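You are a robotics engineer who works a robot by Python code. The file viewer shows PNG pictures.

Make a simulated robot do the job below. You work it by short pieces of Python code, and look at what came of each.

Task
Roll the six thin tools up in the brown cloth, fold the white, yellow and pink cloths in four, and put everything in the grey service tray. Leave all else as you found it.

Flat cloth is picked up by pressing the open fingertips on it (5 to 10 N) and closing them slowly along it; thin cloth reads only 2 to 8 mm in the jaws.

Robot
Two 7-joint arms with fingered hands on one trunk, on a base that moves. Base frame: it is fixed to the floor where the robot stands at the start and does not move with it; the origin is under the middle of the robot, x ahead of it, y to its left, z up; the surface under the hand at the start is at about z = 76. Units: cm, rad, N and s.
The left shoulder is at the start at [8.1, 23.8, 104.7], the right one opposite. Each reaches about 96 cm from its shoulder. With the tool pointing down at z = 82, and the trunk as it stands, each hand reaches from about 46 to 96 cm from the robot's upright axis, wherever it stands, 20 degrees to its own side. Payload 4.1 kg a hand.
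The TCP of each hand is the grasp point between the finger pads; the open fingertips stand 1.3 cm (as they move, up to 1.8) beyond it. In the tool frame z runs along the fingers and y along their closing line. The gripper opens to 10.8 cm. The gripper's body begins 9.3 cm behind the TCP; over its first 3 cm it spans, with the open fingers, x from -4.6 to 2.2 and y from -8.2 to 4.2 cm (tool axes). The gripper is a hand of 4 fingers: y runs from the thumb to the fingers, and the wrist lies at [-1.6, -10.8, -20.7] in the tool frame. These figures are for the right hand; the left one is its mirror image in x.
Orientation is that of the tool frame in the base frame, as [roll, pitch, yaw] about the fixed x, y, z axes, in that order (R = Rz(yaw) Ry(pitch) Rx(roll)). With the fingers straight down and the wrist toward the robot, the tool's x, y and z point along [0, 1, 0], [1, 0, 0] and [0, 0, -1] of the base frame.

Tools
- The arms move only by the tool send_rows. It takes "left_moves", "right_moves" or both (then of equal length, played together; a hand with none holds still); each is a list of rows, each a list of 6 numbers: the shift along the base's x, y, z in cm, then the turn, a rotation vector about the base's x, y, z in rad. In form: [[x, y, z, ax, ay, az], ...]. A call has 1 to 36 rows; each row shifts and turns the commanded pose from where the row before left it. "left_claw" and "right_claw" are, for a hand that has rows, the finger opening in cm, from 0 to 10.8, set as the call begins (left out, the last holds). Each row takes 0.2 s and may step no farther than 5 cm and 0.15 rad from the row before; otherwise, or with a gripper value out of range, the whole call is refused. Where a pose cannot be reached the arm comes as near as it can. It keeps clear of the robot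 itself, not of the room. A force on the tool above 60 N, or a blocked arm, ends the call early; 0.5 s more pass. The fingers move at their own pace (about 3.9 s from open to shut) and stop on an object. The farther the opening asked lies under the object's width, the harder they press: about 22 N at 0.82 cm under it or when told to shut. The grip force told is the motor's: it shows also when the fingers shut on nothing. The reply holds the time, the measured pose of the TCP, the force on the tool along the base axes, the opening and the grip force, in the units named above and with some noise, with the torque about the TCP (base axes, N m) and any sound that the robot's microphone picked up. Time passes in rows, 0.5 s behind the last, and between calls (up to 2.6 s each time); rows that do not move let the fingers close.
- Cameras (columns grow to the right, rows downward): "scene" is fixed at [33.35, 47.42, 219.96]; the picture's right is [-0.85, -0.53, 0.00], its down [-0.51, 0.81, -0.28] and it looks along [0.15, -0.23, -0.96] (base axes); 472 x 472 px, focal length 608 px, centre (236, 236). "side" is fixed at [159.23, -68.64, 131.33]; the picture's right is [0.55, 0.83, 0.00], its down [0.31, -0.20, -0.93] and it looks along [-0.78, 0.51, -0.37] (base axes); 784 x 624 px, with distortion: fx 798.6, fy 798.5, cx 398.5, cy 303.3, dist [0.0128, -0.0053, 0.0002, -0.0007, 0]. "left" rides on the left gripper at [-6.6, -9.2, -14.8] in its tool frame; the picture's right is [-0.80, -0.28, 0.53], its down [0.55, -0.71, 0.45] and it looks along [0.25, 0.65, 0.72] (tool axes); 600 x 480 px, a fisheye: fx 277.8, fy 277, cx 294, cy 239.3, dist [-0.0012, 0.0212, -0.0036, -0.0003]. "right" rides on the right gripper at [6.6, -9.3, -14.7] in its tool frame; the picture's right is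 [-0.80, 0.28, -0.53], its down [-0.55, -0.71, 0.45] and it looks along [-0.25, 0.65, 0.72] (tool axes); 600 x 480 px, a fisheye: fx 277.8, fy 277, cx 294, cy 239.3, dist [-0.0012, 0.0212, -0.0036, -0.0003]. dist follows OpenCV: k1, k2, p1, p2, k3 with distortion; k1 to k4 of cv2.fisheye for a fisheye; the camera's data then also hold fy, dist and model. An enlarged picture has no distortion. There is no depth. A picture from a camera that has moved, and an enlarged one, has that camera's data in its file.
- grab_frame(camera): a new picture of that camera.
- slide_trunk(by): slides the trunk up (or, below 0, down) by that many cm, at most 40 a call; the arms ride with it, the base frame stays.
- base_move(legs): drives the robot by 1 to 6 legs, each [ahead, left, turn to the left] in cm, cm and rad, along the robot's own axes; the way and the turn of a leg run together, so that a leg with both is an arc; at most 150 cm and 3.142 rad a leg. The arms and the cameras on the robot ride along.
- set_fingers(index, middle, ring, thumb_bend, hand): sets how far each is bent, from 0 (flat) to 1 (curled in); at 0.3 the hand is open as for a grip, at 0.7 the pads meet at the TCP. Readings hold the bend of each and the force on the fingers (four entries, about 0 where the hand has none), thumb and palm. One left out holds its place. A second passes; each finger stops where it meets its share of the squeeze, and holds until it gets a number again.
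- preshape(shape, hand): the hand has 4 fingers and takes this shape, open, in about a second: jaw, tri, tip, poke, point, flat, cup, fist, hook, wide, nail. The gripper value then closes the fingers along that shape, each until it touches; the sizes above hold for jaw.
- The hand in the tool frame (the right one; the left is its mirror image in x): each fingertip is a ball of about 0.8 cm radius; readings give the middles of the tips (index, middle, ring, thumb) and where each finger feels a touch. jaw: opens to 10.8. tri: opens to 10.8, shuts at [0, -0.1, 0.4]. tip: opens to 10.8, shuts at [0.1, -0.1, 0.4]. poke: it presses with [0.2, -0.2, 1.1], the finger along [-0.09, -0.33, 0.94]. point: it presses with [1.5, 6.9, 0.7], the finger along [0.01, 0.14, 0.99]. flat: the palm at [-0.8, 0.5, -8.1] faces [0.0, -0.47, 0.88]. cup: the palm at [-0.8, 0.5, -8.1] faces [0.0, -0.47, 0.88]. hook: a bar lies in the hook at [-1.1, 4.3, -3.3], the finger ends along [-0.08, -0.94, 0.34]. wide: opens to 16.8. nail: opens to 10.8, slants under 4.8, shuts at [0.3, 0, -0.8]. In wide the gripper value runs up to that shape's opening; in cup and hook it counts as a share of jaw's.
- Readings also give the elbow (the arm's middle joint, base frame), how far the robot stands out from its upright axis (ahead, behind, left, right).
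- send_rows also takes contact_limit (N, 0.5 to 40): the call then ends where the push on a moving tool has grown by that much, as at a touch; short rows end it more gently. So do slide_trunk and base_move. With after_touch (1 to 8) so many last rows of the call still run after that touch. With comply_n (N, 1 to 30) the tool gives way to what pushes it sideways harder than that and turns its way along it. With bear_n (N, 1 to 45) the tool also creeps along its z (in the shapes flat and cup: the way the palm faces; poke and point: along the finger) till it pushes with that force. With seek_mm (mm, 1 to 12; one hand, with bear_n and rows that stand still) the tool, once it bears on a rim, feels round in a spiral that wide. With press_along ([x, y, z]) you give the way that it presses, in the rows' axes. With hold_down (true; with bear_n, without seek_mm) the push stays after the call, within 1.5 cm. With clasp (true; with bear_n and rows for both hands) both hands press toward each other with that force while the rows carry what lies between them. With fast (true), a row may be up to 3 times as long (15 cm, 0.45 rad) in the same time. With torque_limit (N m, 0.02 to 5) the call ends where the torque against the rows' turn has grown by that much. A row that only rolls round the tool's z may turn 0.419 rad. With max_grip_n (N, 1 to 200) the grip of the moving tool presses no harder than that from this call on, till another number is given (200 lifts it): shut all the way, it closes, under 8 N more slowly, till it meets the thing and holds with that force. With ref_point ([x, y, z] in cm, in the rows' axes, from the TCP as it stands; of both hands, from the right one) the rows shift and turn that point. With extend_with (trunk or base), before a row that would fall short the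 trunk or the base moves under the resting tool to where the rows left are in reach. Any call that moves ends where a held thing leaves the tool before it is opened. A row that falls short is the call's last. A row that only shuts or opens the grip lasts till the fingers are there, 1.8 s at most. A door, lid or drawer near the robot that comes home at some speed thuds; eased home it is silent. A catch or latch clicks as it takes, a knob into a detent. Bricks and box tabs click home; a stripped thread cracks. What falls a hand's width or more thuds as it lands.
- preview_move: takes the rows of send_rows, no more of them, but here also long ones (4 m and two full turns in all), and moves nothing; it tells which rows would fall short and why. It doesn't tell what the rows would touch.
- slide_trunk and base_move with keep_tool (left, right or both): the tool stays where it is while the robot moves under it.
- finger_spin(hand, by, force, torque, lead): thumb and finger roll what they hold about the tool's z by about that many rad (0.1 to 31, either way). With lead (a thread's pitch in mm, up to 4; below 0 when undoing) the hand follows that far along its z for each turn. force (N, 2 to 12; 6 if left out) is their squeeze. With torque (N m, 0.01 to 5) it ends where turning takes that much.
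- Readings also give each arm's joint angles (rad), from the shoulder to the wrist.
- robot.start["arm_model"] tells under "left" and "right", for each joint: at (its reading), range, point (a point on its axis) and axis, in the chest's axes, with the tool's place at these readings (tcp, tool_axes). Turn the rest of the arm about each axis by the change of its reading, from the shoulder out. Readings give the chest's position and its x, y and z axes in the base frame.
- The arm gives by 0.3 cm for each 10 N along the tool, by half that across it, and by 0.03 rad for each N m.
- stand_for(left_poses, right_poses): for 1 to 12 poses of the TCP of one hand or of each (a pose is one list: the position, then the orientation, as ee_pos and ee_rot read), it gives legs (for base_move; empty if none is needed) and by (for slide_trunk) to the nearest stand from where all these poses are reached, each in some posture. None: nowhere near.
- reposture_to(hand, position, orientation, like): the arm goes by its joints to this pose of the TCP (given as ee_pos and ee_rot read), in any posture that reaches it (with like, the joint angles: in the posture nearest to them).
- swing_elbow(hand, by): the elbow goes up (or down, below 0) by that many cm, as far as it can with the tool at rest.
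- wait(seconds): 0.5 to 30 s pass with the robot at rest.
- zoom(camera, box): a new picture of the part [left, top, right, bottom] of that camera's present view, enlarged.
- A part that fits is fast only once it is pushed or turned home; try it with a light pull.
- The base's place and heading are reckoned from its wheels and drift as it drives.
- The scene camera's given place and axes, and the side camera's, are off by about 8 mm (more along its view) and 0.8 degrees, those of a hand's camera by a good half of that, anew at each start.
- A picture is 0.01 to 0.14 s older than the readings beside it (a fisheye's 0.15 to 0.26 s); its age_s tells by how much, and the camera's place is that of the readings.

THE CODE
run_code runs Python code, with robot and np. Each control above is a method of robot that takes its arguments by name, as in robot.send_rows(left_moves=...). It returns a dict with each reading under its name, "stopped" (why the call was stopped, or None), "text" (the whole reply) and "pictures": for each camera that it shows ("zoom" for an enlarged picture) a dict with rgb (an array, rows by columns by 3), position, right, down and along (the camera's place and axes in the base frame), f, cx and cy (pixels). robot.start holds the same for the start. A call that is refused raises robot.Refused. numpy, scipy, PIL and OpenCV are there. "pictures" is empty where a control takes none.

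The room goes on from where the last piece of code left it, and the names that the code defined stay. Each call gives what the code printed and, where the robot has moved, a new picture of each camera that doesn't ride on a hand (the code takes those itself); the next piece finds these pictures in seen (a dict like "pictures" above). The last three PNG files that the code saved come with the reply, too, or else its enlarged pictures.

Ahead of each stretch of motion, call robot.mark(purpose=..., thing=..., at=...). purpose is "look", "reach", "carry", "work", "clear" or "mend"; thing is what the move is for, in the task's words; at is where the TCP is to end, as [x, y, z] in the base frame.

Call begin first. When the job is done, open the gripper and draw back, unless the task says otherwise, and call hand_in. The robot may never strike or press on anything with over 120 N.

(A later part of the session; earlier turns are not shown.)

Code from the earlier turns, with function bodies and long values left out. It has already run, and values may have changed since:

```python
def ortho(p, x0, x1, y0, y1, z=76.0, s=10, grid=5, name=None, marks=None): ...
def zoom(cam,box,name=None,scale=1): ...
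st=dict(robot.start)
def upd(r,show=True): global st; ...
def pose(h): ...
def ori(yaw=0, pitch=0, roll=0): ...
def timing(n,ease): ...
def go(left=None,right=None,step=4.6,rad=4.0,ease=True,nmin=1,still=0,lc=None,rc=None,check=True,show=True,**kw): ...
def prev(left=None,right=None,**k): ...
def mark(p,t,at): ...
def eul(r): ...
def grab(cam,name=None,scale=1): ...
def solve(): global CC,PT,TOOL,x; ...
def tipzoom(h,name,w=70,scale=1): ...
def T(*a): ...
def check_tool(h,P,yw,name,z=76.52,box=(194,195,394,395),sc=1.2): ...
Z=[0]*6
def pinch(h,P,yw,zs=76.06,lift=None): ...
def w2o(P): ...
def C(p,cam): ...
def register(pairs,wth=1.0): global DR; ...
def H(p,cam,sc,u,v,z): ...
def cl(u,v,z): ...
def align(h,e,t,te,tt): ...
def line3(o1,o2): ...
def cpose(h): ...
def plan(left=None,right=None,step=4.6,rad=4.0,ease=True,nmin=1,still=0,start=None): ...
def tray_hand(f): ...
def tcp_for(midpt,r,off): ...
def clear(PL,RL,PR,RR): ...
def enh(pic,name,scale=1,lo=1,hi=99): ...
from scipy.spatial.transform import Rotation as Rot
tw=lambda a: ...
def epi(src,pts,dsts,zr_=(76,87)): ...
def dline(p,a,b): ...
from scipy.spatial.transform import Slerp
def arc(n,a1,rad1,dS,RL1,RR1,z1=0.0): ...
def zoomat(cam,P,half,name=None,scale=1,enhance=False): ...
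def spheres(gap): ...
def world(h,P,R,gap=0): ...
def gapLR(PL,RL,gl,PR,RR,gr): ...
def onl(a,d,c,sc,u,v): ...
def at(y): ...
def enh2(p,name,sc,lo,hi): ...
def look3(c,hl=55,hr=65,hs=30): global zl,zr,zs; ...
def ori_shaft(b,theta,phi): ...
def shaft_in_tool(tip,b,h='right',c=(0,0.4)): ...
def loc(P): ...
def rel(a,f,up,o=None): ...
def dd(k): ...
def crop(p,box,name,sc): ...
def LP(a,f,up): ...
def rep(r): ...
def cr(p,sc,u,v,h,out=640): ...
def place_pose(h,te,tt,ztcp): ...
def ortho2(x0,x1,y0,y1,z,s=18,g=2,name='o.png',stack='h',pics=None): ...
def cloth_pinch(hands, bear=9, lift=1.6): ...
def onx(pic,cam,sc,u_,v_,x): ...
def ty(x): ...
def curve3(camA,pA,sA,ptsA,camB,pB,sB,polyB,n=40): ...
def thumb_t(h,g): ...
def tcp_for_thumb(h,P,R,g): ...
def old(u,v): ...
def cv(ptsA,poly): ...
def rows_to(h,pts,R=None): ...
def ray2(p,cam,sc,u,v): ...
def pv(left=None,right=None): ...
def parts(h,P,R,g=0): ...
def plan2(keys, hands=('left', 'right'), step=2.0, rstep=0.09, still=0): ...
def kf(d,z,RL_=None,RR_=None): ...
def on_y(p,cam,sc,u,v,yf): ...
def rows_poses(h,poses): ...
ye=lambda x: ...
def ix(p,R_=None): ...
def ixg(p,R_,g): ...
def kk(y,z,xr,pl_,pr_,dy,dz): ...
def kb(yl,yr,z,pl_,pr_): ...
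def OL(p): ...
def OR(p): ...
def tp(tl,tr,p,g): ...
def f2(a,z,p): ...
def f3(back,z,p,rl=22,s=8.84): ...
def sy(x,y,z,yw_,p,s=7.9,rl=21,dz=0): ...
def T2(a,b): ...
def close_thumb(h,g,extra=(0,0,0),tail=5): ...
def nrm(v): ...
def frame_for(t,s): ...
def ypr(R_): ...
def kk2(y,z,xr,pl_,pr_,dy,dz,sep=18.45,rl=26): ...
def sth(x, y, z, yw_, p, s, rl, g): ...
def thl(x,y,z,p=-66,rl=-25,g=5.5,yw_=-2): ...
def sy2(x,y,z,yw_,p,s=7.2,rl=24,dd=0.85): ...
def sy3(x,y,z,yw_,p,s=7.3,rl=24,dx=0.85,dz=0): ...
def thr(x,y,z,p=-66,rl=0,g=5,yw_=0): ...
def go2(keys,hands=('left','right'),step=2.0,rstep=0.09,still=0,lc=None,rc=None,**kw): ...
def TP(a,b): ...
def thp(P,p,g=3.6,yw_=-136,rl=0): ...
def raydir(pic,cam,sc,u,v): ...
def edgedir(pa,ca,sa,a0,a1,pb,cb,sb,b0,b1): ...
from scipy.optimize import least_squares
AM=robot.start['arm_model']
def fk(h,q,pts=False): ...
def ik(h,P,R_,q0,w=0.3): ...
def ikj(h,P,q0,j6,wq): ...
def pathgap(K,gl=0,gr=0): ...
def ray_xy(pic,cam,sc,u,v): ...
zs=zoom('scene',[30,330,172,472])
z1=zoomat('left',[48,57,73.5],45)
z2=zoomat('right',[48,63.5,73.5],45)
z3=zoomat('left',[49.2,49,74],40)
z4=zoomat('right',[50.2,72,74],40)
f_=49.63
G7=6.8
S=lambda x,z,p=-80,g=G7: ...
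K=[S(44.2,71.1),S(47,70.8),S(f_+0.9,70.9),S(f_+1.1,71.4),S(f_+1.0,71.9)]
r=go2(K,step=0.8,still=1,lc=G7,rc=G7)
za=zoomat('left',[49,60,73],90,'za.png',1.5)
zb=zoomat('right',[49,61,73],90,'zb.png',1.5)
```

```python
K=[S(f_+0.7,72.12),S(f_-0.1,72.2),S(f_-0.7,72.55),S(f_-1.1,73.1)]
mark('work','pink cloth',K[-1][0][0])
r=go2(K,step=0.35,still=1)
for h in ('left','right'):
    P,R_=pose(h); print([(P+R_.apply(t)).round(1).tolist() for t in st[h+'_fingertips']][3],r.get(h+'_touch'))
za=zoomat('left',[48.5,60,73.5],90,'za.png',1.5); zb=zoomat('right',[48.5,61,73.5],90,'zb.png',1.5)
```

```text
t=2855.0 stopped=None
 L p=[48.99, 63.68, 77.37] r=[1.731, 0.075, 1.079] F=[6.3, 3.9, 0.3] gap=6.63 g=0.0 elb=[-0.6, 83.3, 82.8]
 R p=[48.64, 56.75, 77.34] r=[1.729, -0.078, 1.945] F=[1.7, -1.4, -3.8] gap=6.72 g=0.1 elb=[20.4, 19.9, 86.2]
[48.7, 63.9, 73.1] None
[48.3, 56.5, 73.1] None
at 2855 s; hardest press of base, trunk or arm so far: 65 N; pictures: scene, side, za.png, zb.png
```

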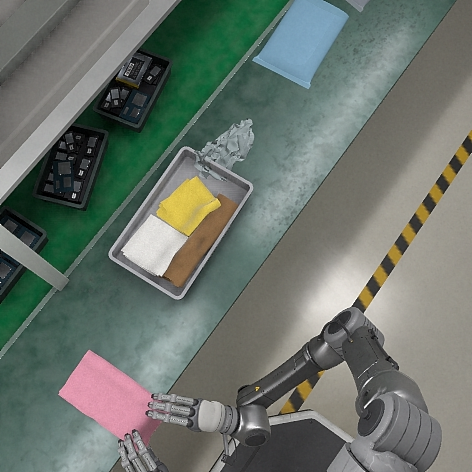

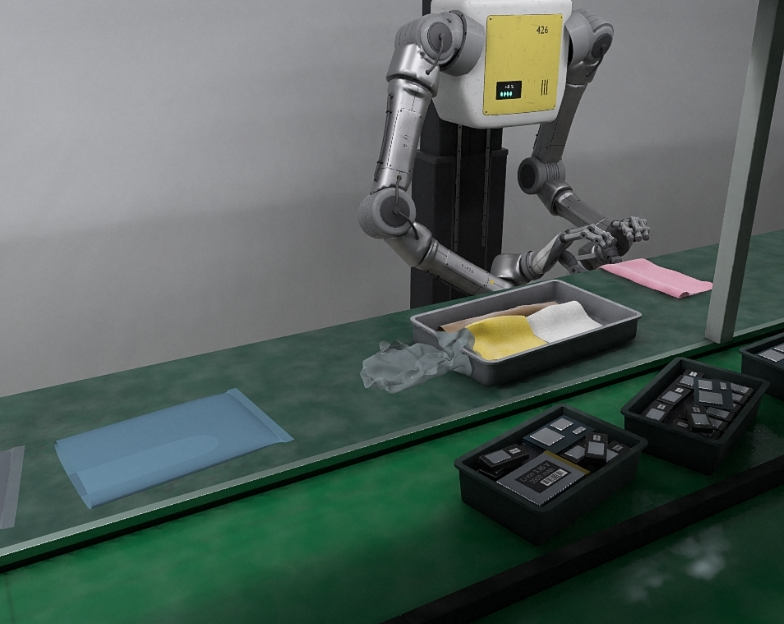

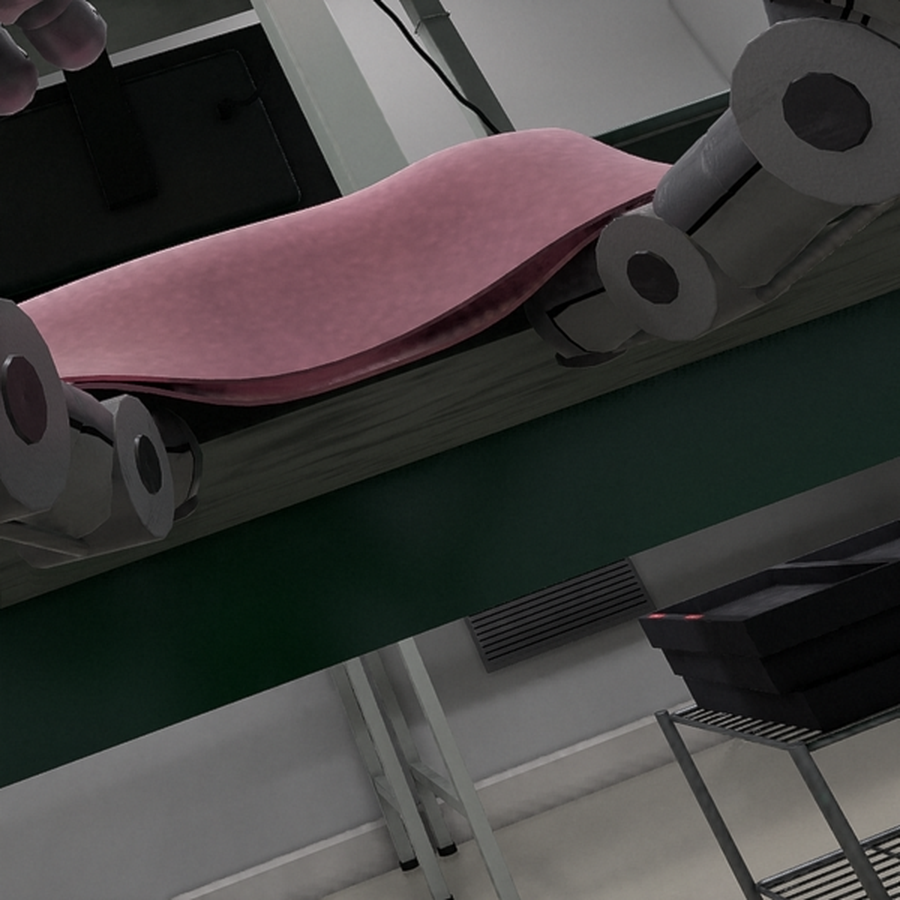

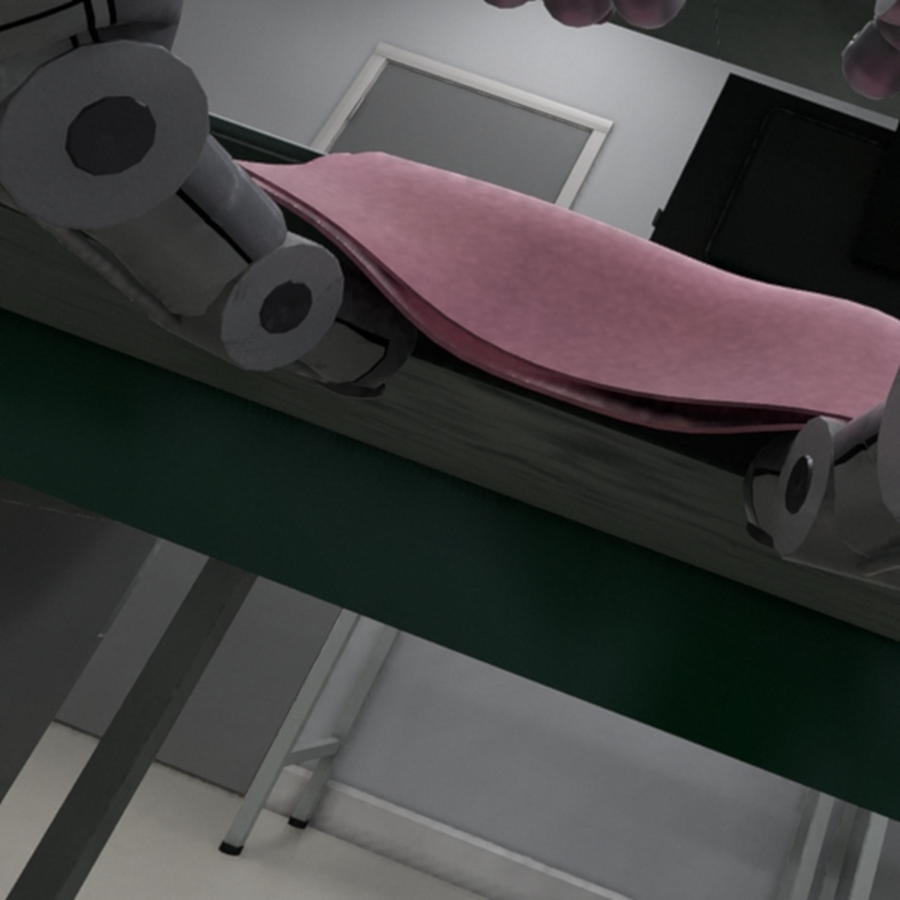

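```python
K=[S(f_-1.5,74.0),S(f_-1.6,75.0,-77),S(f_-1.5,75.9,-72)]
mark('reach','pink cloth',K[-1][0][0])
r=go2(K,step=0.5,still=0)
za=zoomat('left',[48,60,76],90,'za.png',1.3); zb=zoomat('right',[48,61,76],90,'zb.png',1.3); zc=zoomat('side',[49,60,77],30,'zc.png',1.2)
```

```text
t=2857.0 stopped=None
 L p=[49.23, 63.68, 80.04] r=[1.855, 0.128, 1.1] F=[4.8, 4.7, 0.7] gap=6.63 g=0.1 elb=[-2.4, 85.0, 83.5]
 R p=[48.82, 56.73, 80.11] r=[1.85, -0.12, 1.927] F=[0.3, 0.0, -3.0] gap=6.72 g=0.1 elb=[19.4, 17.8, 87.0]
at 2857 s; hardest press of base, trunk or arm so far: 65 N; pictures: scene, side, za.png, zb.png, zc.png
```

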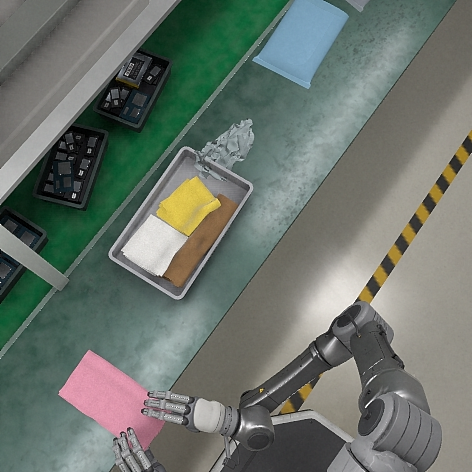

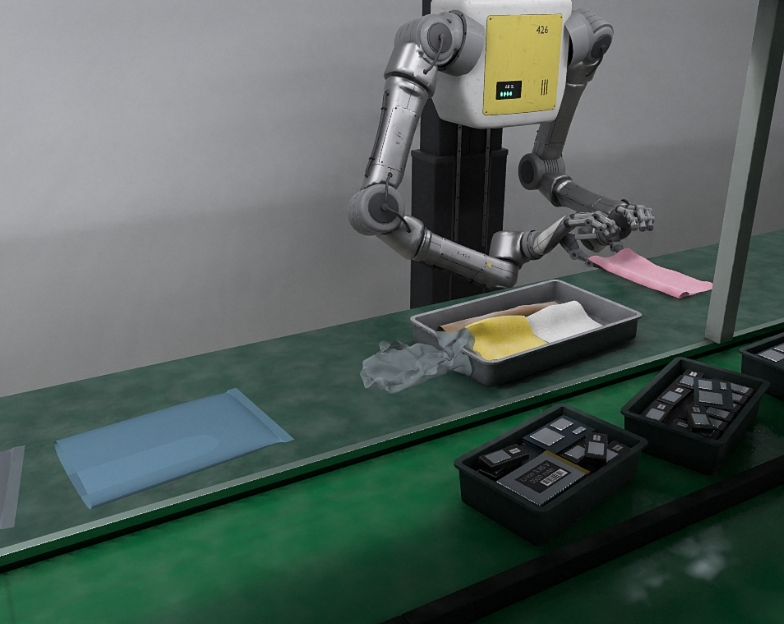

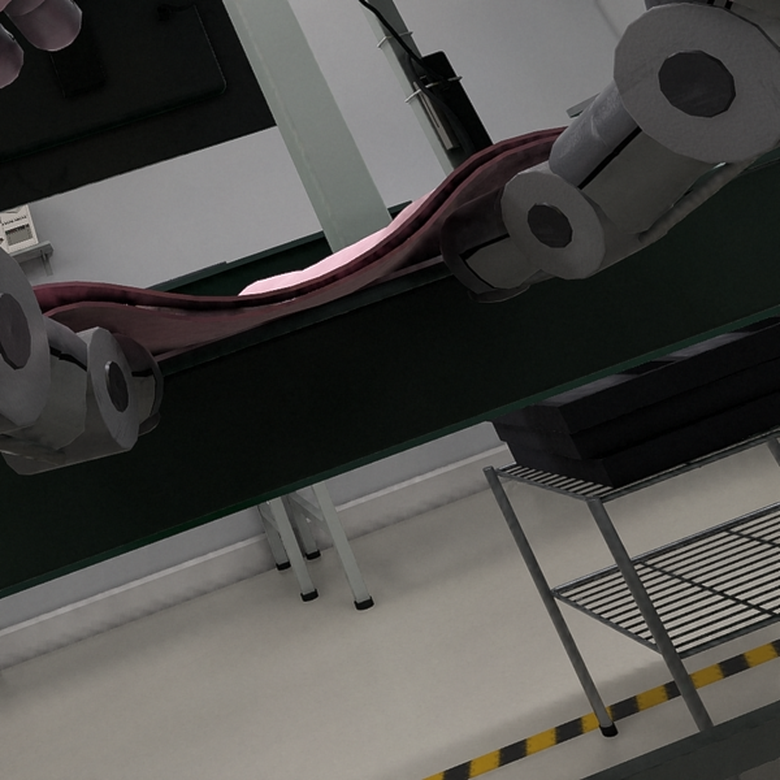

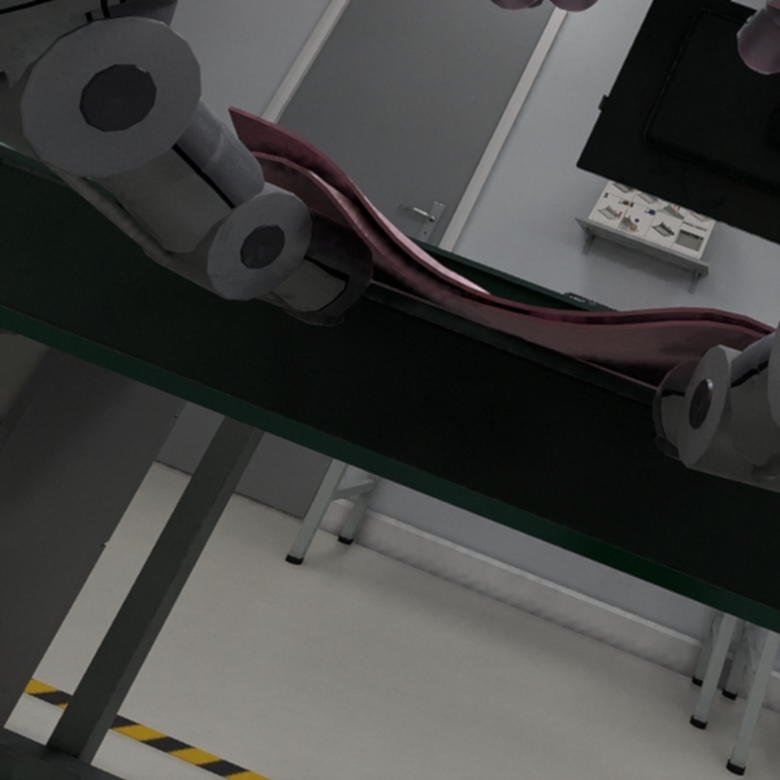

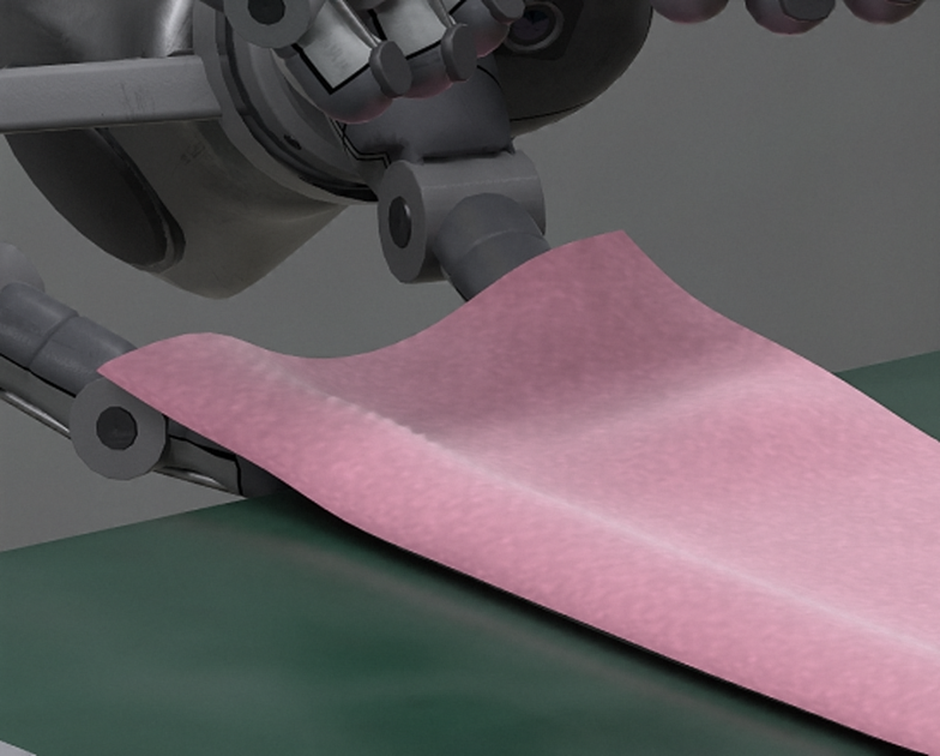

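```python
def close_both(g,extra=(0,0,0),tail=5):
    n=int(round(g/10.8*3.9/0.2)); kw={}
    for h in ('left','right'):
        P,R_=pose(h); th=P+R_.apply(thumb_t(h,g)); P1=tcp_for_thumb(h,th,R_,0)+np.array(extra,float)
        kw[h+'_moves']=[list((P1-P)/n)+[0,0,0]]*n+[Z]*tail; kw[h+'_claw']=0
    r=upd(robot.send_rows(**kw)); print(r['left_fingertips'],r['right_fingertips']); return r
r=close_both(6.7,(-0.05,0,0.5))
za=zoomat('left',[48,60,77],90,'za.png',1.3); zb=zoomat('right',[48,61,77],90,'zb.png',1.3); zc=zoomat('side',[49,60,77],30,'zc.png',1.2)
```

```text
t=2860.8 stopped=None
 L p=[48.41, 64.13, 77.42] r=[1.855, 0.128, 1.099] F=[4.5, 3.9, 0.9] gap=0.0 g=21.7 elb=[-2.9, 83.9, 83.6]
 R p=[48.02, 56.21, 77.54] r=[1.85, -0.121, 1.926] F=[1.4, -1.3, -1.0] gap=0.0 g=22.0 elb=[18.9, 18.2, 86.7]
[[-0.94, 0.23, 0.37], [0.68, 0.31, 0.46], [2.76, 0.09, -0.04], [-0.05, -1.01, 0.35]] [[0.98, 0.05, 0.41], [-0.71, 0.19, 0.53], [-2.73, 0.04, 0.0], [0.01, -1.25, 0.38]]
at 2861 s; hardest press of base, trunk or arm so far: 65 N; pictures: scene, side, za.png, zb.png, zc.png
```

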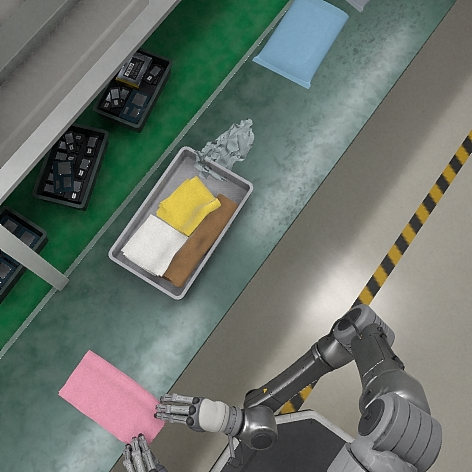

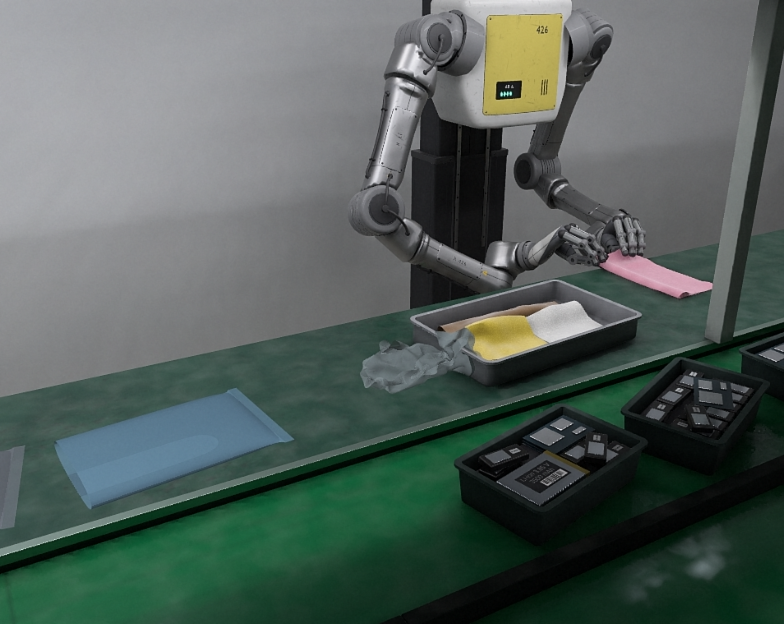

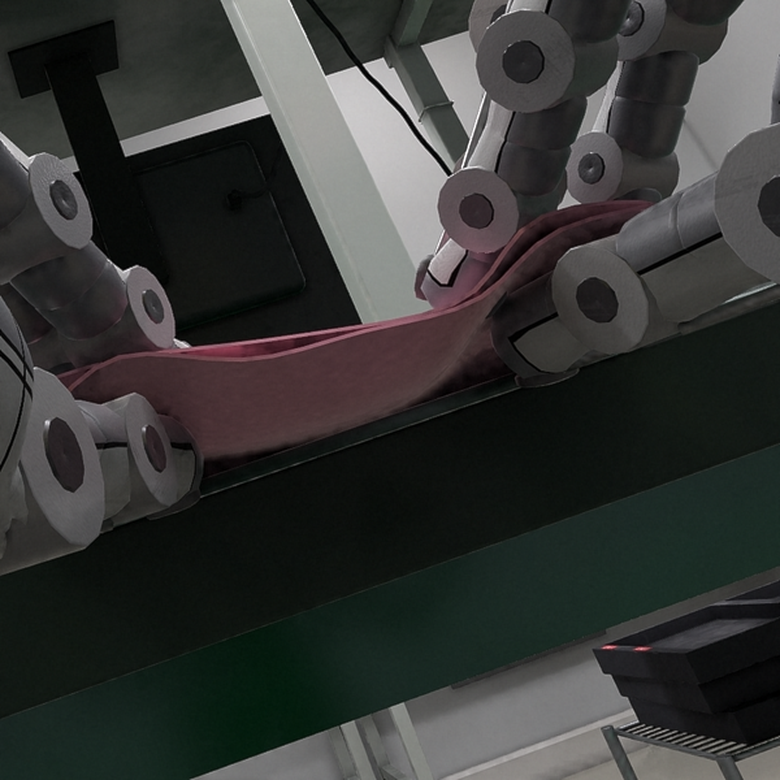

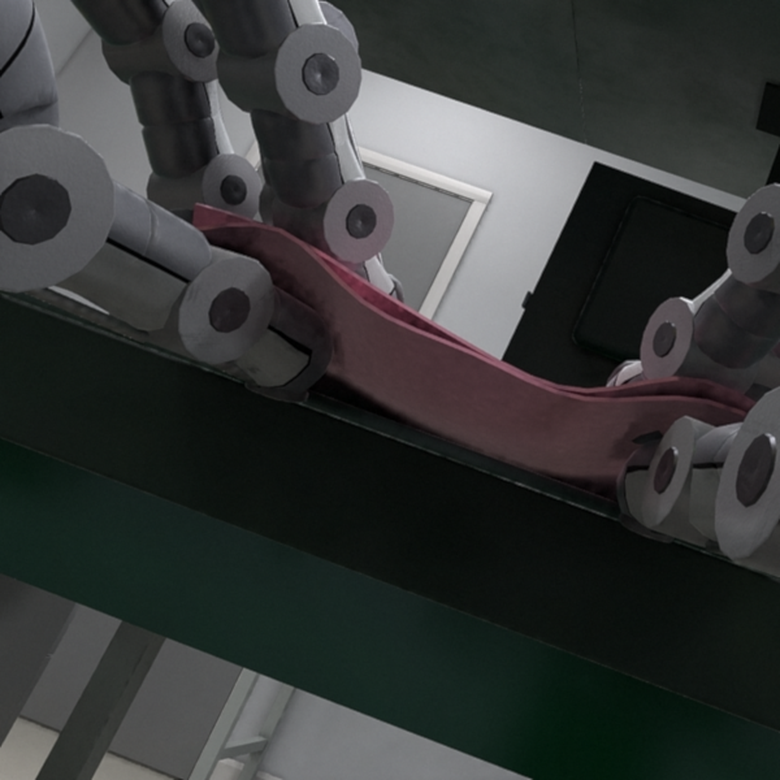

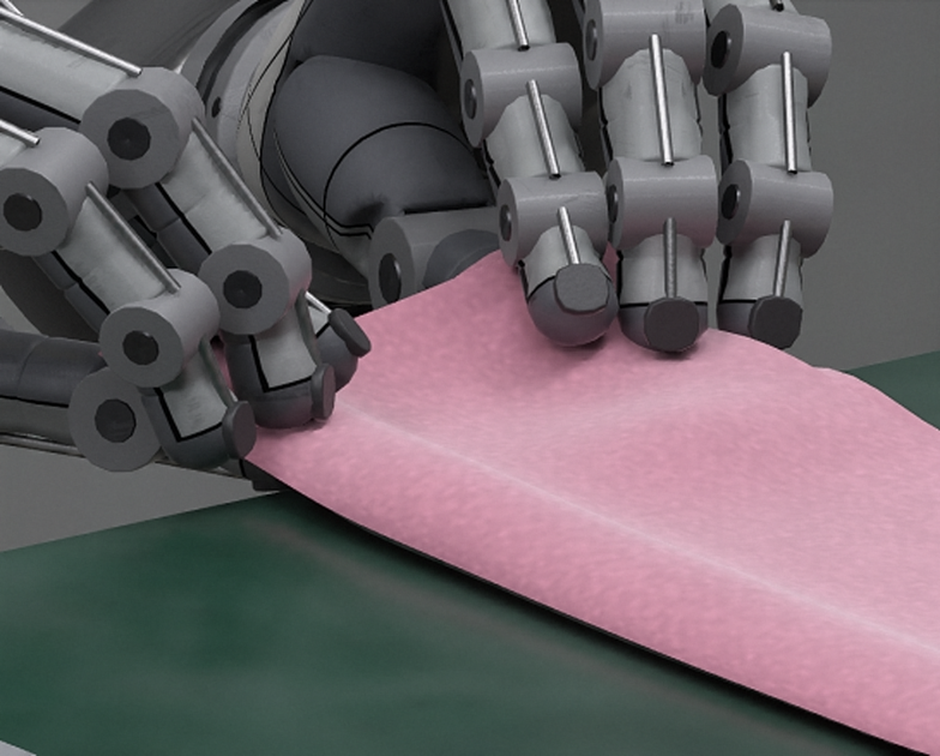

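```python
Y0,YW=60.17,-3.0
Q=lambda x,z,p,s=7.9,rl=25,yw_=None,y=None: sy(x,Y0 if y is None else y,z,YW if yw_ is None else yw_,p,s,rl)
K=[Q(47.3,81.5,-58),Q(44.6,86.0,-41),Q(41.3,86.9,-29)]
print(pathgap(K))
mark('work','pink cloth',K[-1][0][0])
r=go2(K,step=0.8,rstep=0.06,still=2)
zc=zoomat('side',[50,60,80],60,'zc.png',1.3); zb=zoomat('right',[50,60,77],130,'zb.png',1.3)
zs=zoom('scene',[30,330,172,472]); ortho(C(zs,'scene'),38,72,42,76,76.4,26,2,'o.png')
```

```text
(array([4.3, 7.9]), array([4.4, 7.9]))
PREVIEW: left hand would fall short: row 15, 16, 17, 18 (row 15: joint 4, 5 at its end (1 is at the shoulder); short by 0.8 cm and 0.052 rad; another posture of the arm reaches the last pose; with extend_with the robot looks for a place from which the rows are in reach)
left fingertips at the last pose, as now bent (base frame): [[41.6, 63.1, 87.0], [42.2, 64.5, 86.4], [42.3, 66.5, 86.0], [40.8, 63.9, 86.1]]
right fingertips at the last pose, as now bent (base frame): [[41.2, 57.3, 87.0], [41.6, 55.8, 86.3], [41.5, 53.8, 85.9], [40.2, 56.4, 86.0]]
Traceback (most recent call last):
  File "code719", line 6, in <module>
    r=go2(K,step=0.8,rstep=0.06,still=2)
  File "code672", line 15, in go2
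    if 'fall short' in t: print('PREVIEW:',t); raise RuntimeError('out of reach')
                                               ^^^^^^^^^^^^^^^^^^^^^^^^^^^^^^^^^^
RuntimeError: out of reach
at 2861 s; hardest press of base, trunk or arm so far: 65 N; pictures: scene, side
```

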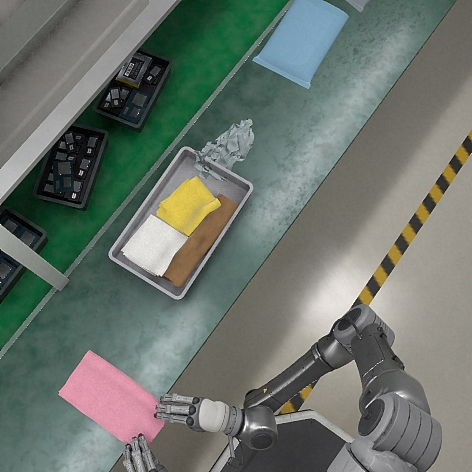

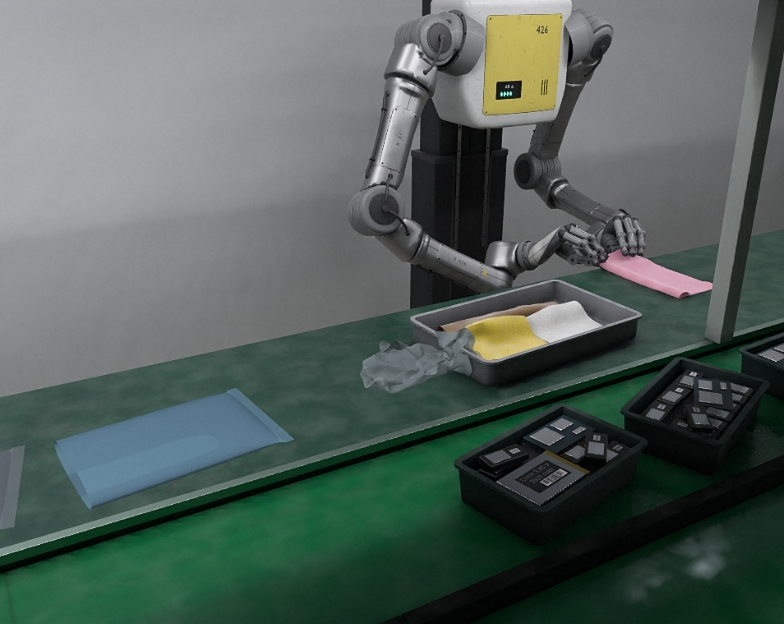

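```python
ql=np.array(st['left_joint angles']); print(ql, st['right_joint angles'], st['left_elbow'], st['right_elbow'])
KF=[Q(47.3,81.5,-58),Q(44.6,86.0,-41),Q(41.3,86.9,-29),Q(42.3,85.6,-20),Q(45.5,84.8,-4),Q(49.8,84,19),Q(53.2,81.9,37),Q(56.2,79.5,45)]
q=ql
for k in KF:
    q,e=ik('left',k[0][0],k[0][1],q,0.3); print(q,e,np.round(fk('left',q,True)[2][3]))
P,R_=pose('left')
for j2 in (0.2,0.5,0.8,1.1):
    f=lambda q:(lambda a:np.r_[a[0]-P,30*(a[1]*R_.inv()).as_rotvec(),20*(q[1]-j2),0.1*(q-ql)])(fk('left',q))
    lo,hi=np.array(AM['left']['range']).T
    s=least_squares(f,np.clip(ql,lo+.02,hi-.02),bounds=(lo+.01,hi-.01)); print(j2,s.x.round(2),np.linalg.norm(s.fun[:6]).round(2),np.round(fk('left',s.x,True)[2][3]))
```

```text
[-0.461  0.016 -0.185  1.881  2.52  -0.588 -2.381] [0.237, 0.567, -1.349, 1.557, -1.861, -1.223, 2.452] [-2.9, 83.9, 83.6] [18.9, 18.2, 86.7]
[-0.42  0.27 -0.38  2.17  2.7  -0.01 -2.36] 0.01 [-2. 93. 84.]
[-0.26  0.5  -0.54  2.46  2.81  0.63 -2.22] 0.83 [  4. 101.  86.]
[-0.22  0.53 -0.63  2.46  2.81  0.78 -2.12] 5.38 [  6. 102.  86.]
[ 0.34  0.79 -1.08  2.46  2.81  1.19 -1.55] 5.86 [ 26. 108.  93.]
[ 1.77  0.52 -2.52  2.46  2.81  1.3   0.08] 6.64 [ 51.  86. 129.]
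[ 2.    0.49 -2.52  2.17  2.81  0.43  0.54] 5.0 [ 49.  83. 137.]
[ 1.98  0.42 -2.5   1.94  2.81  0.01  0.72] 0.0 [ 49.  80. 136.]
[ 1.83  0.47 -2.4   1.7   2.78 -0.29  0.71] 0.0 [ 51.  83. 131.]
0.2 [-0.39  0.17 -0.29  1.83  2.85 -0.54 -2.63] 0.52 [-1. 89. 83.]
0.5 [-0.36  0.28 -0.32  1.9   2.85 -0.45 -2.56] 3.48 [ 0. 94. 84.]
0.8 [-0.33  0.41 -0.35  1.98  2.85 -0.33 -2.47] 6.55 [ 2. 98. 85.]
1.1 [-0.28  0.55 -0.38  2.07  2.85 -0.2  -2.37] 9.77 [  4. 103.  87.]
at 2861 s; hardest press of base, trunk or arm so far: 65 N; pictures: none, as the robot has not moved
```

```python
def pvK(K,step=1.4,rstep=0.1):
    a=plan2(K,step=step,rstep=rstep); n=len(a['left_moves'])
    if n>36: return pvK(K,step*1.15,rstep*1.15)
    t=robot.preview_move(**a)['text']; return 'ok' if 'fall short' not in t else str(n)+' '+' | '.join(l[:230] for l in t.split('\n') if 'fall short' in l)
def Q2(x,z,p,rlL=25,yw_=-3.0,s=7.9,y=60.17):
    a,b=sy(x,y,z,yw_,p,s,25); return ((a[0],ori(yw_,p,-rlL)),b)
base=[(47.3,81.5,-58),(44.6,86.0,-41),(41.3,86.9,-29),(42.3,85.6,-20),(45.5,84.8,-4),(49.8,84,19),(53.2,81.9,37),(56.2,79.5,45)]
for rls in ([25]*8,[35,35,30,25,25,25,25,25],[42,42,35,30,25,25,25,25],[15,15,20,25,25,25,25,25],[10,5,15,25,25,25,25,25]):
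    print(rls,pvK([Q2(*b,rl) for b,rl in zip(base,rls)]))
b2=[(47.3,81.5,-62),(44.6,84.5,-55),(41.3,86,-45),(42.8,85.6,-35),(46,84.8,-15),(49.8,84,12),(53.2,81.9,33),(56.2,79.5,45)]
for rls in ([25]*8,[35,38,38,35,28,25,25,25]):
    print('b2',rls,pvK([Q2(*b,rl) for b,rl in zip(b2,rls)]))
```

```text
[25, 25, 25, 25, 25, 25, 25, 25] 28 left hand would fall short: row 10, 11, 12, 14, 15, 16, 17, 18, 19, 20, 21, 22, 23, 24, 25, 26, 27 (row 10: joint 4, 5 at its end (1 is at the shoulder); short by 1.5 cm and 0.07 rad; another posture of the arm reaches the last po
[35, 35, 30, 25, 25, 25, 25, 25] 28 left hand would fall short: row 10, 11, 12, 13, 14, 15, 17, 18, 19, 20, 21, 22, 23, 24, 25, 26, 27 (row 10: joint 4, 5 at its end (1 is at the shoulder); short by 0.9 cm and 0.052 rad; another posture of the arm reaches the last p
[42, 42, 35, 30, 25, 25, 25, 25] 30 left hand would fall short: row 12, 13, 14, 15, 16, 17, 18, 22, 23, 24, 25, 26, 27 (row 12: joint 4, 5 at its end (1 is at the shoulder); short by 1.3 cm and 0.07 rad; another posture of the arm reaches the last pose; with extend_
[15, 15, 20, 25, 25, 25, 25, 25] 28 left hand would fall short: row 10, 11, 12, 14, 15, 16, 17, 18, 19, 20, 21, 22, 23, 24, 25, 26, 27 (row 10: joint 4, 5 at its end (1 is at the shoulder); short by 1.8 cm and 0.087 rad; another posture of the arm reaches the last p
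[10, 5, 15, 25, 25, 25, 25, 25] 30 left hand would fall short: row 11, 12, 13, 14, 16, 18, 19, 20, 21, 22, 23, 24, 25, 26, 27, 28, 29 (row 11: joint 4, 5 at its end (1 is at the shoulder); short by 1.3 cm and 0.087 rad; another posture of the arm reaches the last p
b2 [25, 25, 25, 25, 25, 25, 25, 25] 30 left hand would fall short: row 12, 13, 14, 15, 16, 17, 18, 19, 20, 21, 22, 23, 25, 26, 27, 28, 29, 30 (row 12: joint 4, 5 at its end (1 is at the shoulder); short by 0.3 cm and 0.052 rad; another posture of the arm reaches the la
b2 [35, 38, 38, 35, 28, 25, 25, 25] 30 left hand would fall short: row 14, 15, 16, 17, 18, 19, 20, 21, 22, 24, 25, 26, 27, 28, 29 (row 14: joint 4, 5 at its end (1 is at the shoulder); short by 0.7 cm and 0.087 rad; another posture of the arm reaches the last pose; wit
at 2861 s; hardest press of base, trunk or arm so far: 65 N; pictures: scene, side
```

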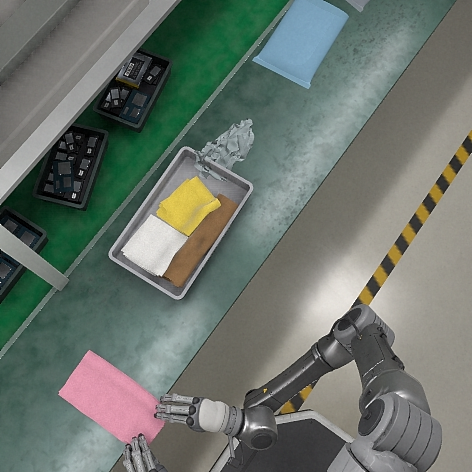

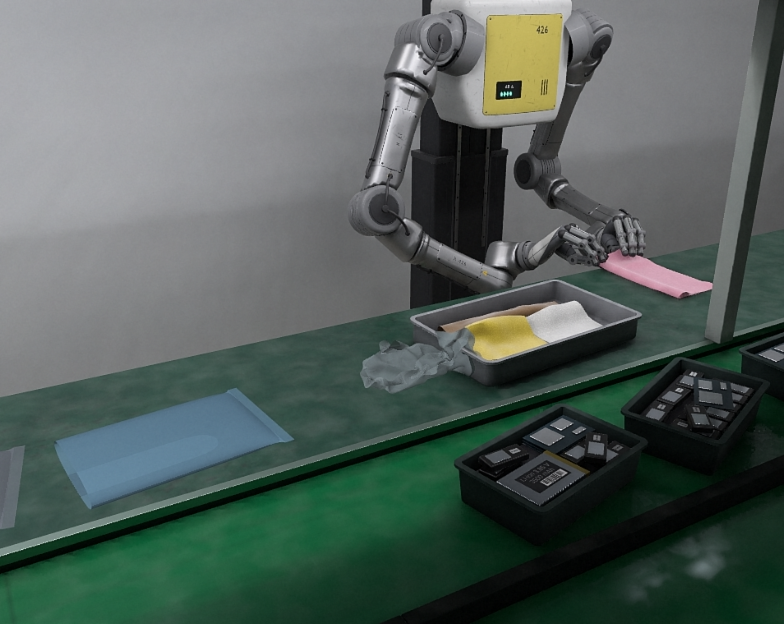

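```python
def dls(h,q,P,R_,off):
    lo,hi=np.array(AM[h]['range']).T
    for it in range(4):
        p,Rq,PP=fk(h,q,True); p=p+off
        e=np.r_[np.array(P)-p,25*(R_*Rq.inv()).as_rotvec()]
        J=np.zeros((6,7))
        for i in range(7):
            d=np.zeros(7); d[i]=1e-4; p2,R2_=fk(h,q+d); J[:,i]=np.r_[p2+off-p,25*(R2_*Rq.inv()).as_rotvec()]/1e-4
        free=np.ones(7,bool)
        for _ in range(3):
            Jf=J*free; dq=Jf.T@np.linalg.solve(Jf@Jf.T+0.5*np.eye(6),e)
            bad=((q+dq>hi)|(q+dq<lo))&free
            if not bad.any(): break
            free&=~bad
        q=np.clip(q+dq,lo,hi)
    p,Rq=fk(h,q); return q,np.linalg.norm(np.r_[np.array(P)-p-off,25*(R_*Rq.inv()).as_rotvec()])
def simpath(off,K):
    out=[]
    for i,h in enumerate(('left','right')):
        q=np.array(st[h+'_joint angles']); P,R_=fk(h,q); bias=P-pose(h)[0]; em=0
        for s_i in np.linspace(0,1,6)[1:]: q,e=dls(h,q,P,R_,np.array(off,float)*s_i); em=max(em,e)
        q1=q.copy(); p0,r0=P,R_
        for k in K:
            p1,r1=k[i][0]+bias,k[i][1]
            for s_i in (0.34,0.67,1): q,e=dls(h,q,p0+(p1-p0)*s_i,Slerp([0,1],Rot.concatenate([r0,r1]))(s_i),np.array(off,float)); em=max(em,e)
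            p0,r0=p1,r1
        out.append((h[0],round(em,2),q1.round(1).tolist(),q.round(1).tolist()))
    return out
import time; t0=time.time()
for off in [(0,0,0),(0,0,10),(0,0,16),(-8,0,8),(-10,0,0),(0,-12,0),(-6,-12,6),(0,10,10)]:
    print(off,simpath(off,KF))
print(time.time()-t0)
```

```text
(0, 0, 0) [('l', np.float64(28.7), [-0.5, 0.0, -0.2, 1.9, 2.5, -0.6, -2.4], [1.1, 0.9, -1.8, 2.4, 2.9, 1.4, -0.7]), ('r', np.float64(0.0), [0.2, 0.6, -1.3, 1.6, -1.9, -1.2, 2.5], [0.6, 0.4, -0.7, 1.8, 1.1, -1.6, 1.4])]
(0, 0, 10) [('l', np.float64(26.27), [-0.4, -0.1, -0.0, 1.5, 2.5, -0.9, -2.5], [0.9, 0.8, -1.7, 2.2, 2.8, 1.2, -0.8]), ('r', np.float64(0.0), [0.2, 0.4, -1.4, 1.1, -2.0, -1.4, 2.7], [0.7, 0.5, -1.1, 1.6, 1.1, -1.3, 1.3])]
(0, 0, 16) [('l', np.float64(24.66), [-0.2, -0.1, 0.1, 1.2, 2.5, -1.1, -2.6], [0.3, 0.6, -1.2, 1.9, 2.9, 1.0, -1.3]), ('r', np.float64(0.0), [0.2, 0.3, -1.4, 0.8, -2.0, -1.4, 2.9], [0.8, 0.5, -1.2, 1.5, 1.2, -1.1, 1.3])]
(-8, 0, 8) [('l', np.float64(63.64), [-0.2, -0.1, -0.0, 1.4, 2.5, -0.8, -2.4], [1.0, 0.6, -1.2, 1.4, 1.5, -1.1, 1.1]), ('r', np.float64(0.0), [0.4, 0.4, -1.3, 1.1, -1.9, -1.3, 2.8], [0.9, 0.4, -1.1, 1.3, 1.3, -1.2, 1.2])]
(-10, 0, 0) [('l', np.float64(20.74), [-0.2, 0.0, -0.1, 1.7, 2.5, -0.5, -2.3], [1.7, 0.5, -2.3, 1.3, 2.8, -0.6, 0.6]), ('r', np.float64(0.0), [0.4, 0.5, -1.3, 1.4, -1.8, -1.1, 2.6], [0.9, 0.4, -0.9, 1.4, 1.3, -1.4, 1.2])]
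(0, -12, 0) [('l', np.float64(7.1), [-0.5, 0.2, -0.0, 1.9, 2.6, -0.7, -2.2], [1.7, 0.8, -2.4, 1.8, 2.4, -0.4, 0.8]), ('r', np.float64(0.0), [0.3, 0.3, -1.4, 1.4, -1.9, -1.2, 2.3], [0.5, -0.2, -0.4, 1.5, 0.4, -1.9, 1.0])]
(-6, -12, 6) [('l', np.float64(1.37), [-0.3, 0.1, 0.0, 1.6, 2.6, -0.8, -2.3], [1.6, 0.6, -2.4, 1.4, 2.8, -0.5, 0.4]), ('r', np.float64(0.0), [0.3, 0.2, -1.3, 1.0, -1.9, -1.2, 2.6], [0.7, -0.0, -0.6, 1.2, 0.7, -1.6, 1.1])]
(0, 10, 10) [('l', np.float64(27.5), [-0.3, -0.2, -0.1, 1.4, 2.5, -0.9, -2.6], [0.1, 0.3, -0.8, 1.5, 2.8, 0.5, -1.4]), ('r', np.float64(0.0), [0.2, 0.6, -1.4, 1.2, -2.0, -1.4, 2.8], [1.0, 0.8, -1.6, 1.7, 1.5, -0.8, 1.3])]
2.5834059715270996
at 2861 s; hardest press of base, trunk or arm so far: 65 N; pictures: none, as the robot has not moved
```

```python
def fkJ(h,q,off):
    m=AM[h]; Rm=np.eye(3); t=np.zeros(3); PP=[]; AX=[]
    for a0,p,ax,qi in zip(m['at'],m['point'],m['axis'],q):
        p=np.array(p,float); ax=nrm(np.array(ax,float)); PP.append(Rm@p+t); AX.append(Rm@ax); Ri=Rot.from_rotvec(ax*(qi-a0)).as_matrix()
        t=t+Rm@(p-Ri@p); Rm=Rm@Ri
    Cc=np.array(st['chest axes'],float).T; c0=np.array(st['chest position'],float)+off
    P=c0+Cc@(Rm@np.array(m['tcp'],float)+t); Rt=Cc@Rm@np.array(m['tool_axes'],float).T
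    PP=[c0+Cc@p for p in PP]; AX=[Cc@a for a in AX]
    J=np.array([np.r_[np.cross(a,P-p),25*a] for a,p in zip(AX,PP)]).T
    return P,Rot.from_matrix(Rt),J,PP
def dls(h,q,P,R_,off,ns=0.0):
    lo,hi=np.array(AM[h]['range']).T
    for it in range(4):
        p,Rq,J,_=fkJ(h,q,off); e=np.r_[np.array(P)-p,25*(R_*Rq.inv()).as_rotvec()]; free=np.ones(7,bool)
        for _ in range(3):
            Jf=J*free; dq=Jf.T@np.linalg.solve(Jf@Jf.T+0.5*np.eye(6),e)
            if it==0 and ns:
                n_=np.linalg.svd(J)[2][-1]; dq=dq+ns*n_*np.sign(n_[1])
            bad=((q+dq>hi)|(q+dq<lo))&free
            if not bad.any(): break
            free&=~bad
        q=np.clip(q+dq*free,lo,hi)
    p,Rq,_,_=fkJ(h,q,off); return q,np.linalg.norm(np.r_[np.array(P)-p,25*(R_*Rq.inv()).as_rotvec()])
def simL(off,sw,K,h='left',verbose=False):
    i=0 if h=='left' else 1; off=np.array(off,float)
    q=np.array(st[h+'_joint angles']); P,R_=fk(h,q); bias=P-pose(h)[0]; em=0
    for s_i in np.linspace(0,1,9)[1:]: q,e=dls(h,q,P,R_,off*s_i); em=max(em,e)
    for _ in range(8): q,e=dls(h,q,P,R_,off,sw/8)
    q1=q.copy(); el=fkJ(h,q,off)[3][3]-off; p0,r0=P,R_; Qs=[]
    for k in K:
        p1,r1=k[i][0]+bias,k[i][1]; sl=Slerp([0,1],Rot.concatenate([r0,r1]))
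        for s_i in (0.25,0.5,0.75,1): q,e=dls(h,q,p0+(p1-p0)*s_i,sl(s_i),off); em=max(em,e); Qs.append(q)
        p0,r0=p1,r1
        if verbose: print(q.round(2),(fkJ(h,q,off)[3][3]-off).round(0))
    Qs=np.array(Qs); lo,hi=np.array(AM[h]['range']).T
    return round(em,1),q1.round(1).tolist(),el.round(0).tolist(),q.round(1).tolist(),round(float(min((Qs-lo).min(),(hi-Qs).min())),2)
for off in [(0,0,0),(0,0,10),(0,-12,0),(0,-12,8),(0,-22,0),(-6,-20,0),(0,-30,0)]:
    for sw in (0,-0.6,-1.2):
        print(off,sw,simL(off,sw,KF))
```

```text
(0, 0, 0) 0 (np.float64(24.1), [-0.5, 0.0, -0.2, 1.9, 2.5, -0.6, -2.4], [-3.0, 84.0, 84.0], [1.0, 1.0, -1.5, 1.7, 2.7, -0.3, -0.1], 0.01)
(0, 0, 0) -0.6 (np.float64(26.4), [-0.5, -0.2, -0.0, 1.9, 2.1, -0.8, -2.1], [-4.0, 75.0, 85.0], [1.2, 1.0, -2.0, 2.4, 2.7, 1.1, -0.3], 0.01)
(0, 0, 0) -1.2 (np.float64(0.0), [-0.5, -0.4, 0.1, 1.9, 2.0, -0.9, -2.0], [-3.0, 70.0, 86.0], [0.5, 0.2, -0.3, 1.8, 0.8, -2.0, 1.0], 0.0)
(0, 0, 10) 0 (np.float64(24.1), [-0.4, -0.1, -0.0, 1.5, 2.5, -0.9, -2.5], [1.0, 81.0, 82.0], [1.7, 0.3, -2.5, 1.6, 2.8, -0.2, 0.6], 0.0)
(0, 0, 10) -0.6 (np.float64(0.0), [-0.4, -0.3, 0.2, 1.5, 2.2, -1.1, -2.3], [1.0, 73.0, 84.0], [0.4, -0.3, 0.1, 1.4, 0.1, -1.9, 0.4], 0.0)
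(0, 0, 10) -1.2 (np.float64(0.0), [-0.4, -0.4, 0.3, 1.5, 2.1, -1.1, -2.2], [2.0, 71.0, 84.0], [0.4, -0.3, 0.1, 1.4, 0.1, -1.9, 0.4], 0.0)
(0, -12, 0) 0 (np.float64(6.5), [-0.5, 0.2, -0.0, 1.9, 2.6, -0.7, -2.2], [-4.0, 91.0, 85.0], [1.8, 0.7, -2.5, 1.7, 2.8, -0.4, 0.4], 0.01)
(0, -12, 0) -0.6 (np.float64(6.5), [-0.5, -0.0, 0.2, 1.9, 2.2, -0.8, -1.9], [-4.0, 82.0, 84.0], [1.8, 0.7, -2.5, 1.7, 2.8, -0.4, 0.4], 0.0)
(0, -12, 0) -1.2 (np.float64(7.8), [-0.4, -0.3, 0.4, 2.0, 1.9, -1.1, -1.7], [-0.0, 72.0, 85.0], [0.8, 1.0, -1.0, 1.9, 1.4, -1.2, 1.2], 0.01)
(0, -12, 8) 0 (np.float64(4.4), [-0.4, 0.1, 0.0, 1.6, 2.6, -0.9, -2.3], [-1.0, 88.0, 83.0], [1.6, 0.6, -2.4, 1.6, 2.8, -0.3, 0.4], 0.0)
(0, -12, 8) -0.6 (np.float64(0.0), [-0.4, -0.1, 0.3, 1.6, 2.2, -1.1, -2.1], [0.0, 80.0, 83.0], [0.4, 0.1, -0.0, 1.6, 0.5, -2.0, 0.5], 0.01)
(0, -12, 8) -1.2 (np.float64(0.0), [-0.3, -0.4, 0.6, 1.7, 1.9, -1.3, -1.9], [4.0, 72.0, 84.0], [0.4, 0.1, 0.0, 1.6, 0.4, -2.0, 0.5], 0.0)
(0, -22, 0) 0 (np.float64(4.2), [-0.5, 0.3, 0.1, 1.8, 2.7, -0.8, -2.1], [-3.0, 96.0, 86.0], [1.5, 1.1, -2.2, 1.8, 2.2, -0.6, 0.8], 0.01)
(0, -22, 0) -0.6 (np.float64(5.7), [-0.4, 0.1, 0.3, 1.9, 2.3, -0.9, -1.8], [-3.0, 88.0, 84.0], [1.5, 1.1, -2.2, 1.8, 2.1, -0.6, 0.8], 0.01)
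(0, -22, 0) -1.2 (np.float64(0.0), [-0.3, -0.2, 0.6, 1.9, 2.0, -1.2, -1.6], [1.0, 78.0, 83.0], [0.6, 1.1, -0.8, 1.8, 1.5, -1.3, 1.0], 0.0)
(-6, -20, 0) 0 (np.float64(2.3), [-0.3, 0.3, 0.1, 1.7, 2.7, -0.7, -2.1], [2.0, 96.0, 84.0], [1.5, 1.0, -2.1, 1.5, 2.3, -0.7, 0.6], 0.02)
(-6, -20, 0) -0.6 (np.float64(2.8), [-0.3, 0.1, 0.3, 1.8, 2.3, -0.8, -1.8], [2.0, 88.0, 82.0], [1.7, 0.8, -2.4, 1.4, 2.8, -0.6, 0.3], 0.01)
(-6, -20, 0) -1.2 (np.float64(0.0), [-0.2, -0.2, 0.6, 1.8, 1.9, -1.1, -1.6], [6.0, 79.0, 82.0], [0.6, 0.7, -0.5, 1.6, 1.3, -1.7, 0.9], 0.01)
(0, -30, 0) 0 (np.float64(4.8), [-0.4, 0.4, 0.2, 1.7, 2.8, -0.9, -2.1], [-2.0, 100.0, 87.0], [1.5, 1.2, -2.1, 1.7, 2.3, -0.7, 0.5], 0.01)
(0, -30, 0) -0.6 (np.float64(4.6), [-0.4, 0.2, 0.5, 1.8, 2.4, -1.0, -1.8], [-1.0, 92.0, 84.0], [1.5, 1.2, -2.2, 1.7, 2.3, -0.7, 0.5], 0.01)
(0, -30, 0) -1.2 (np.float64(0.0), [-0.3, -0.1, 0.8, 1.8, 2.1, -1.2, -1.6], [4.0, 83.0, 82.0], [0.4, 0.9, -0.4, 1.7, 1.4, -1.6, 0.8], 0.0)
at 2861 s; hardest press of base, trunk or arm so far: 65 N; pictures: none, as the robot has not moved
```

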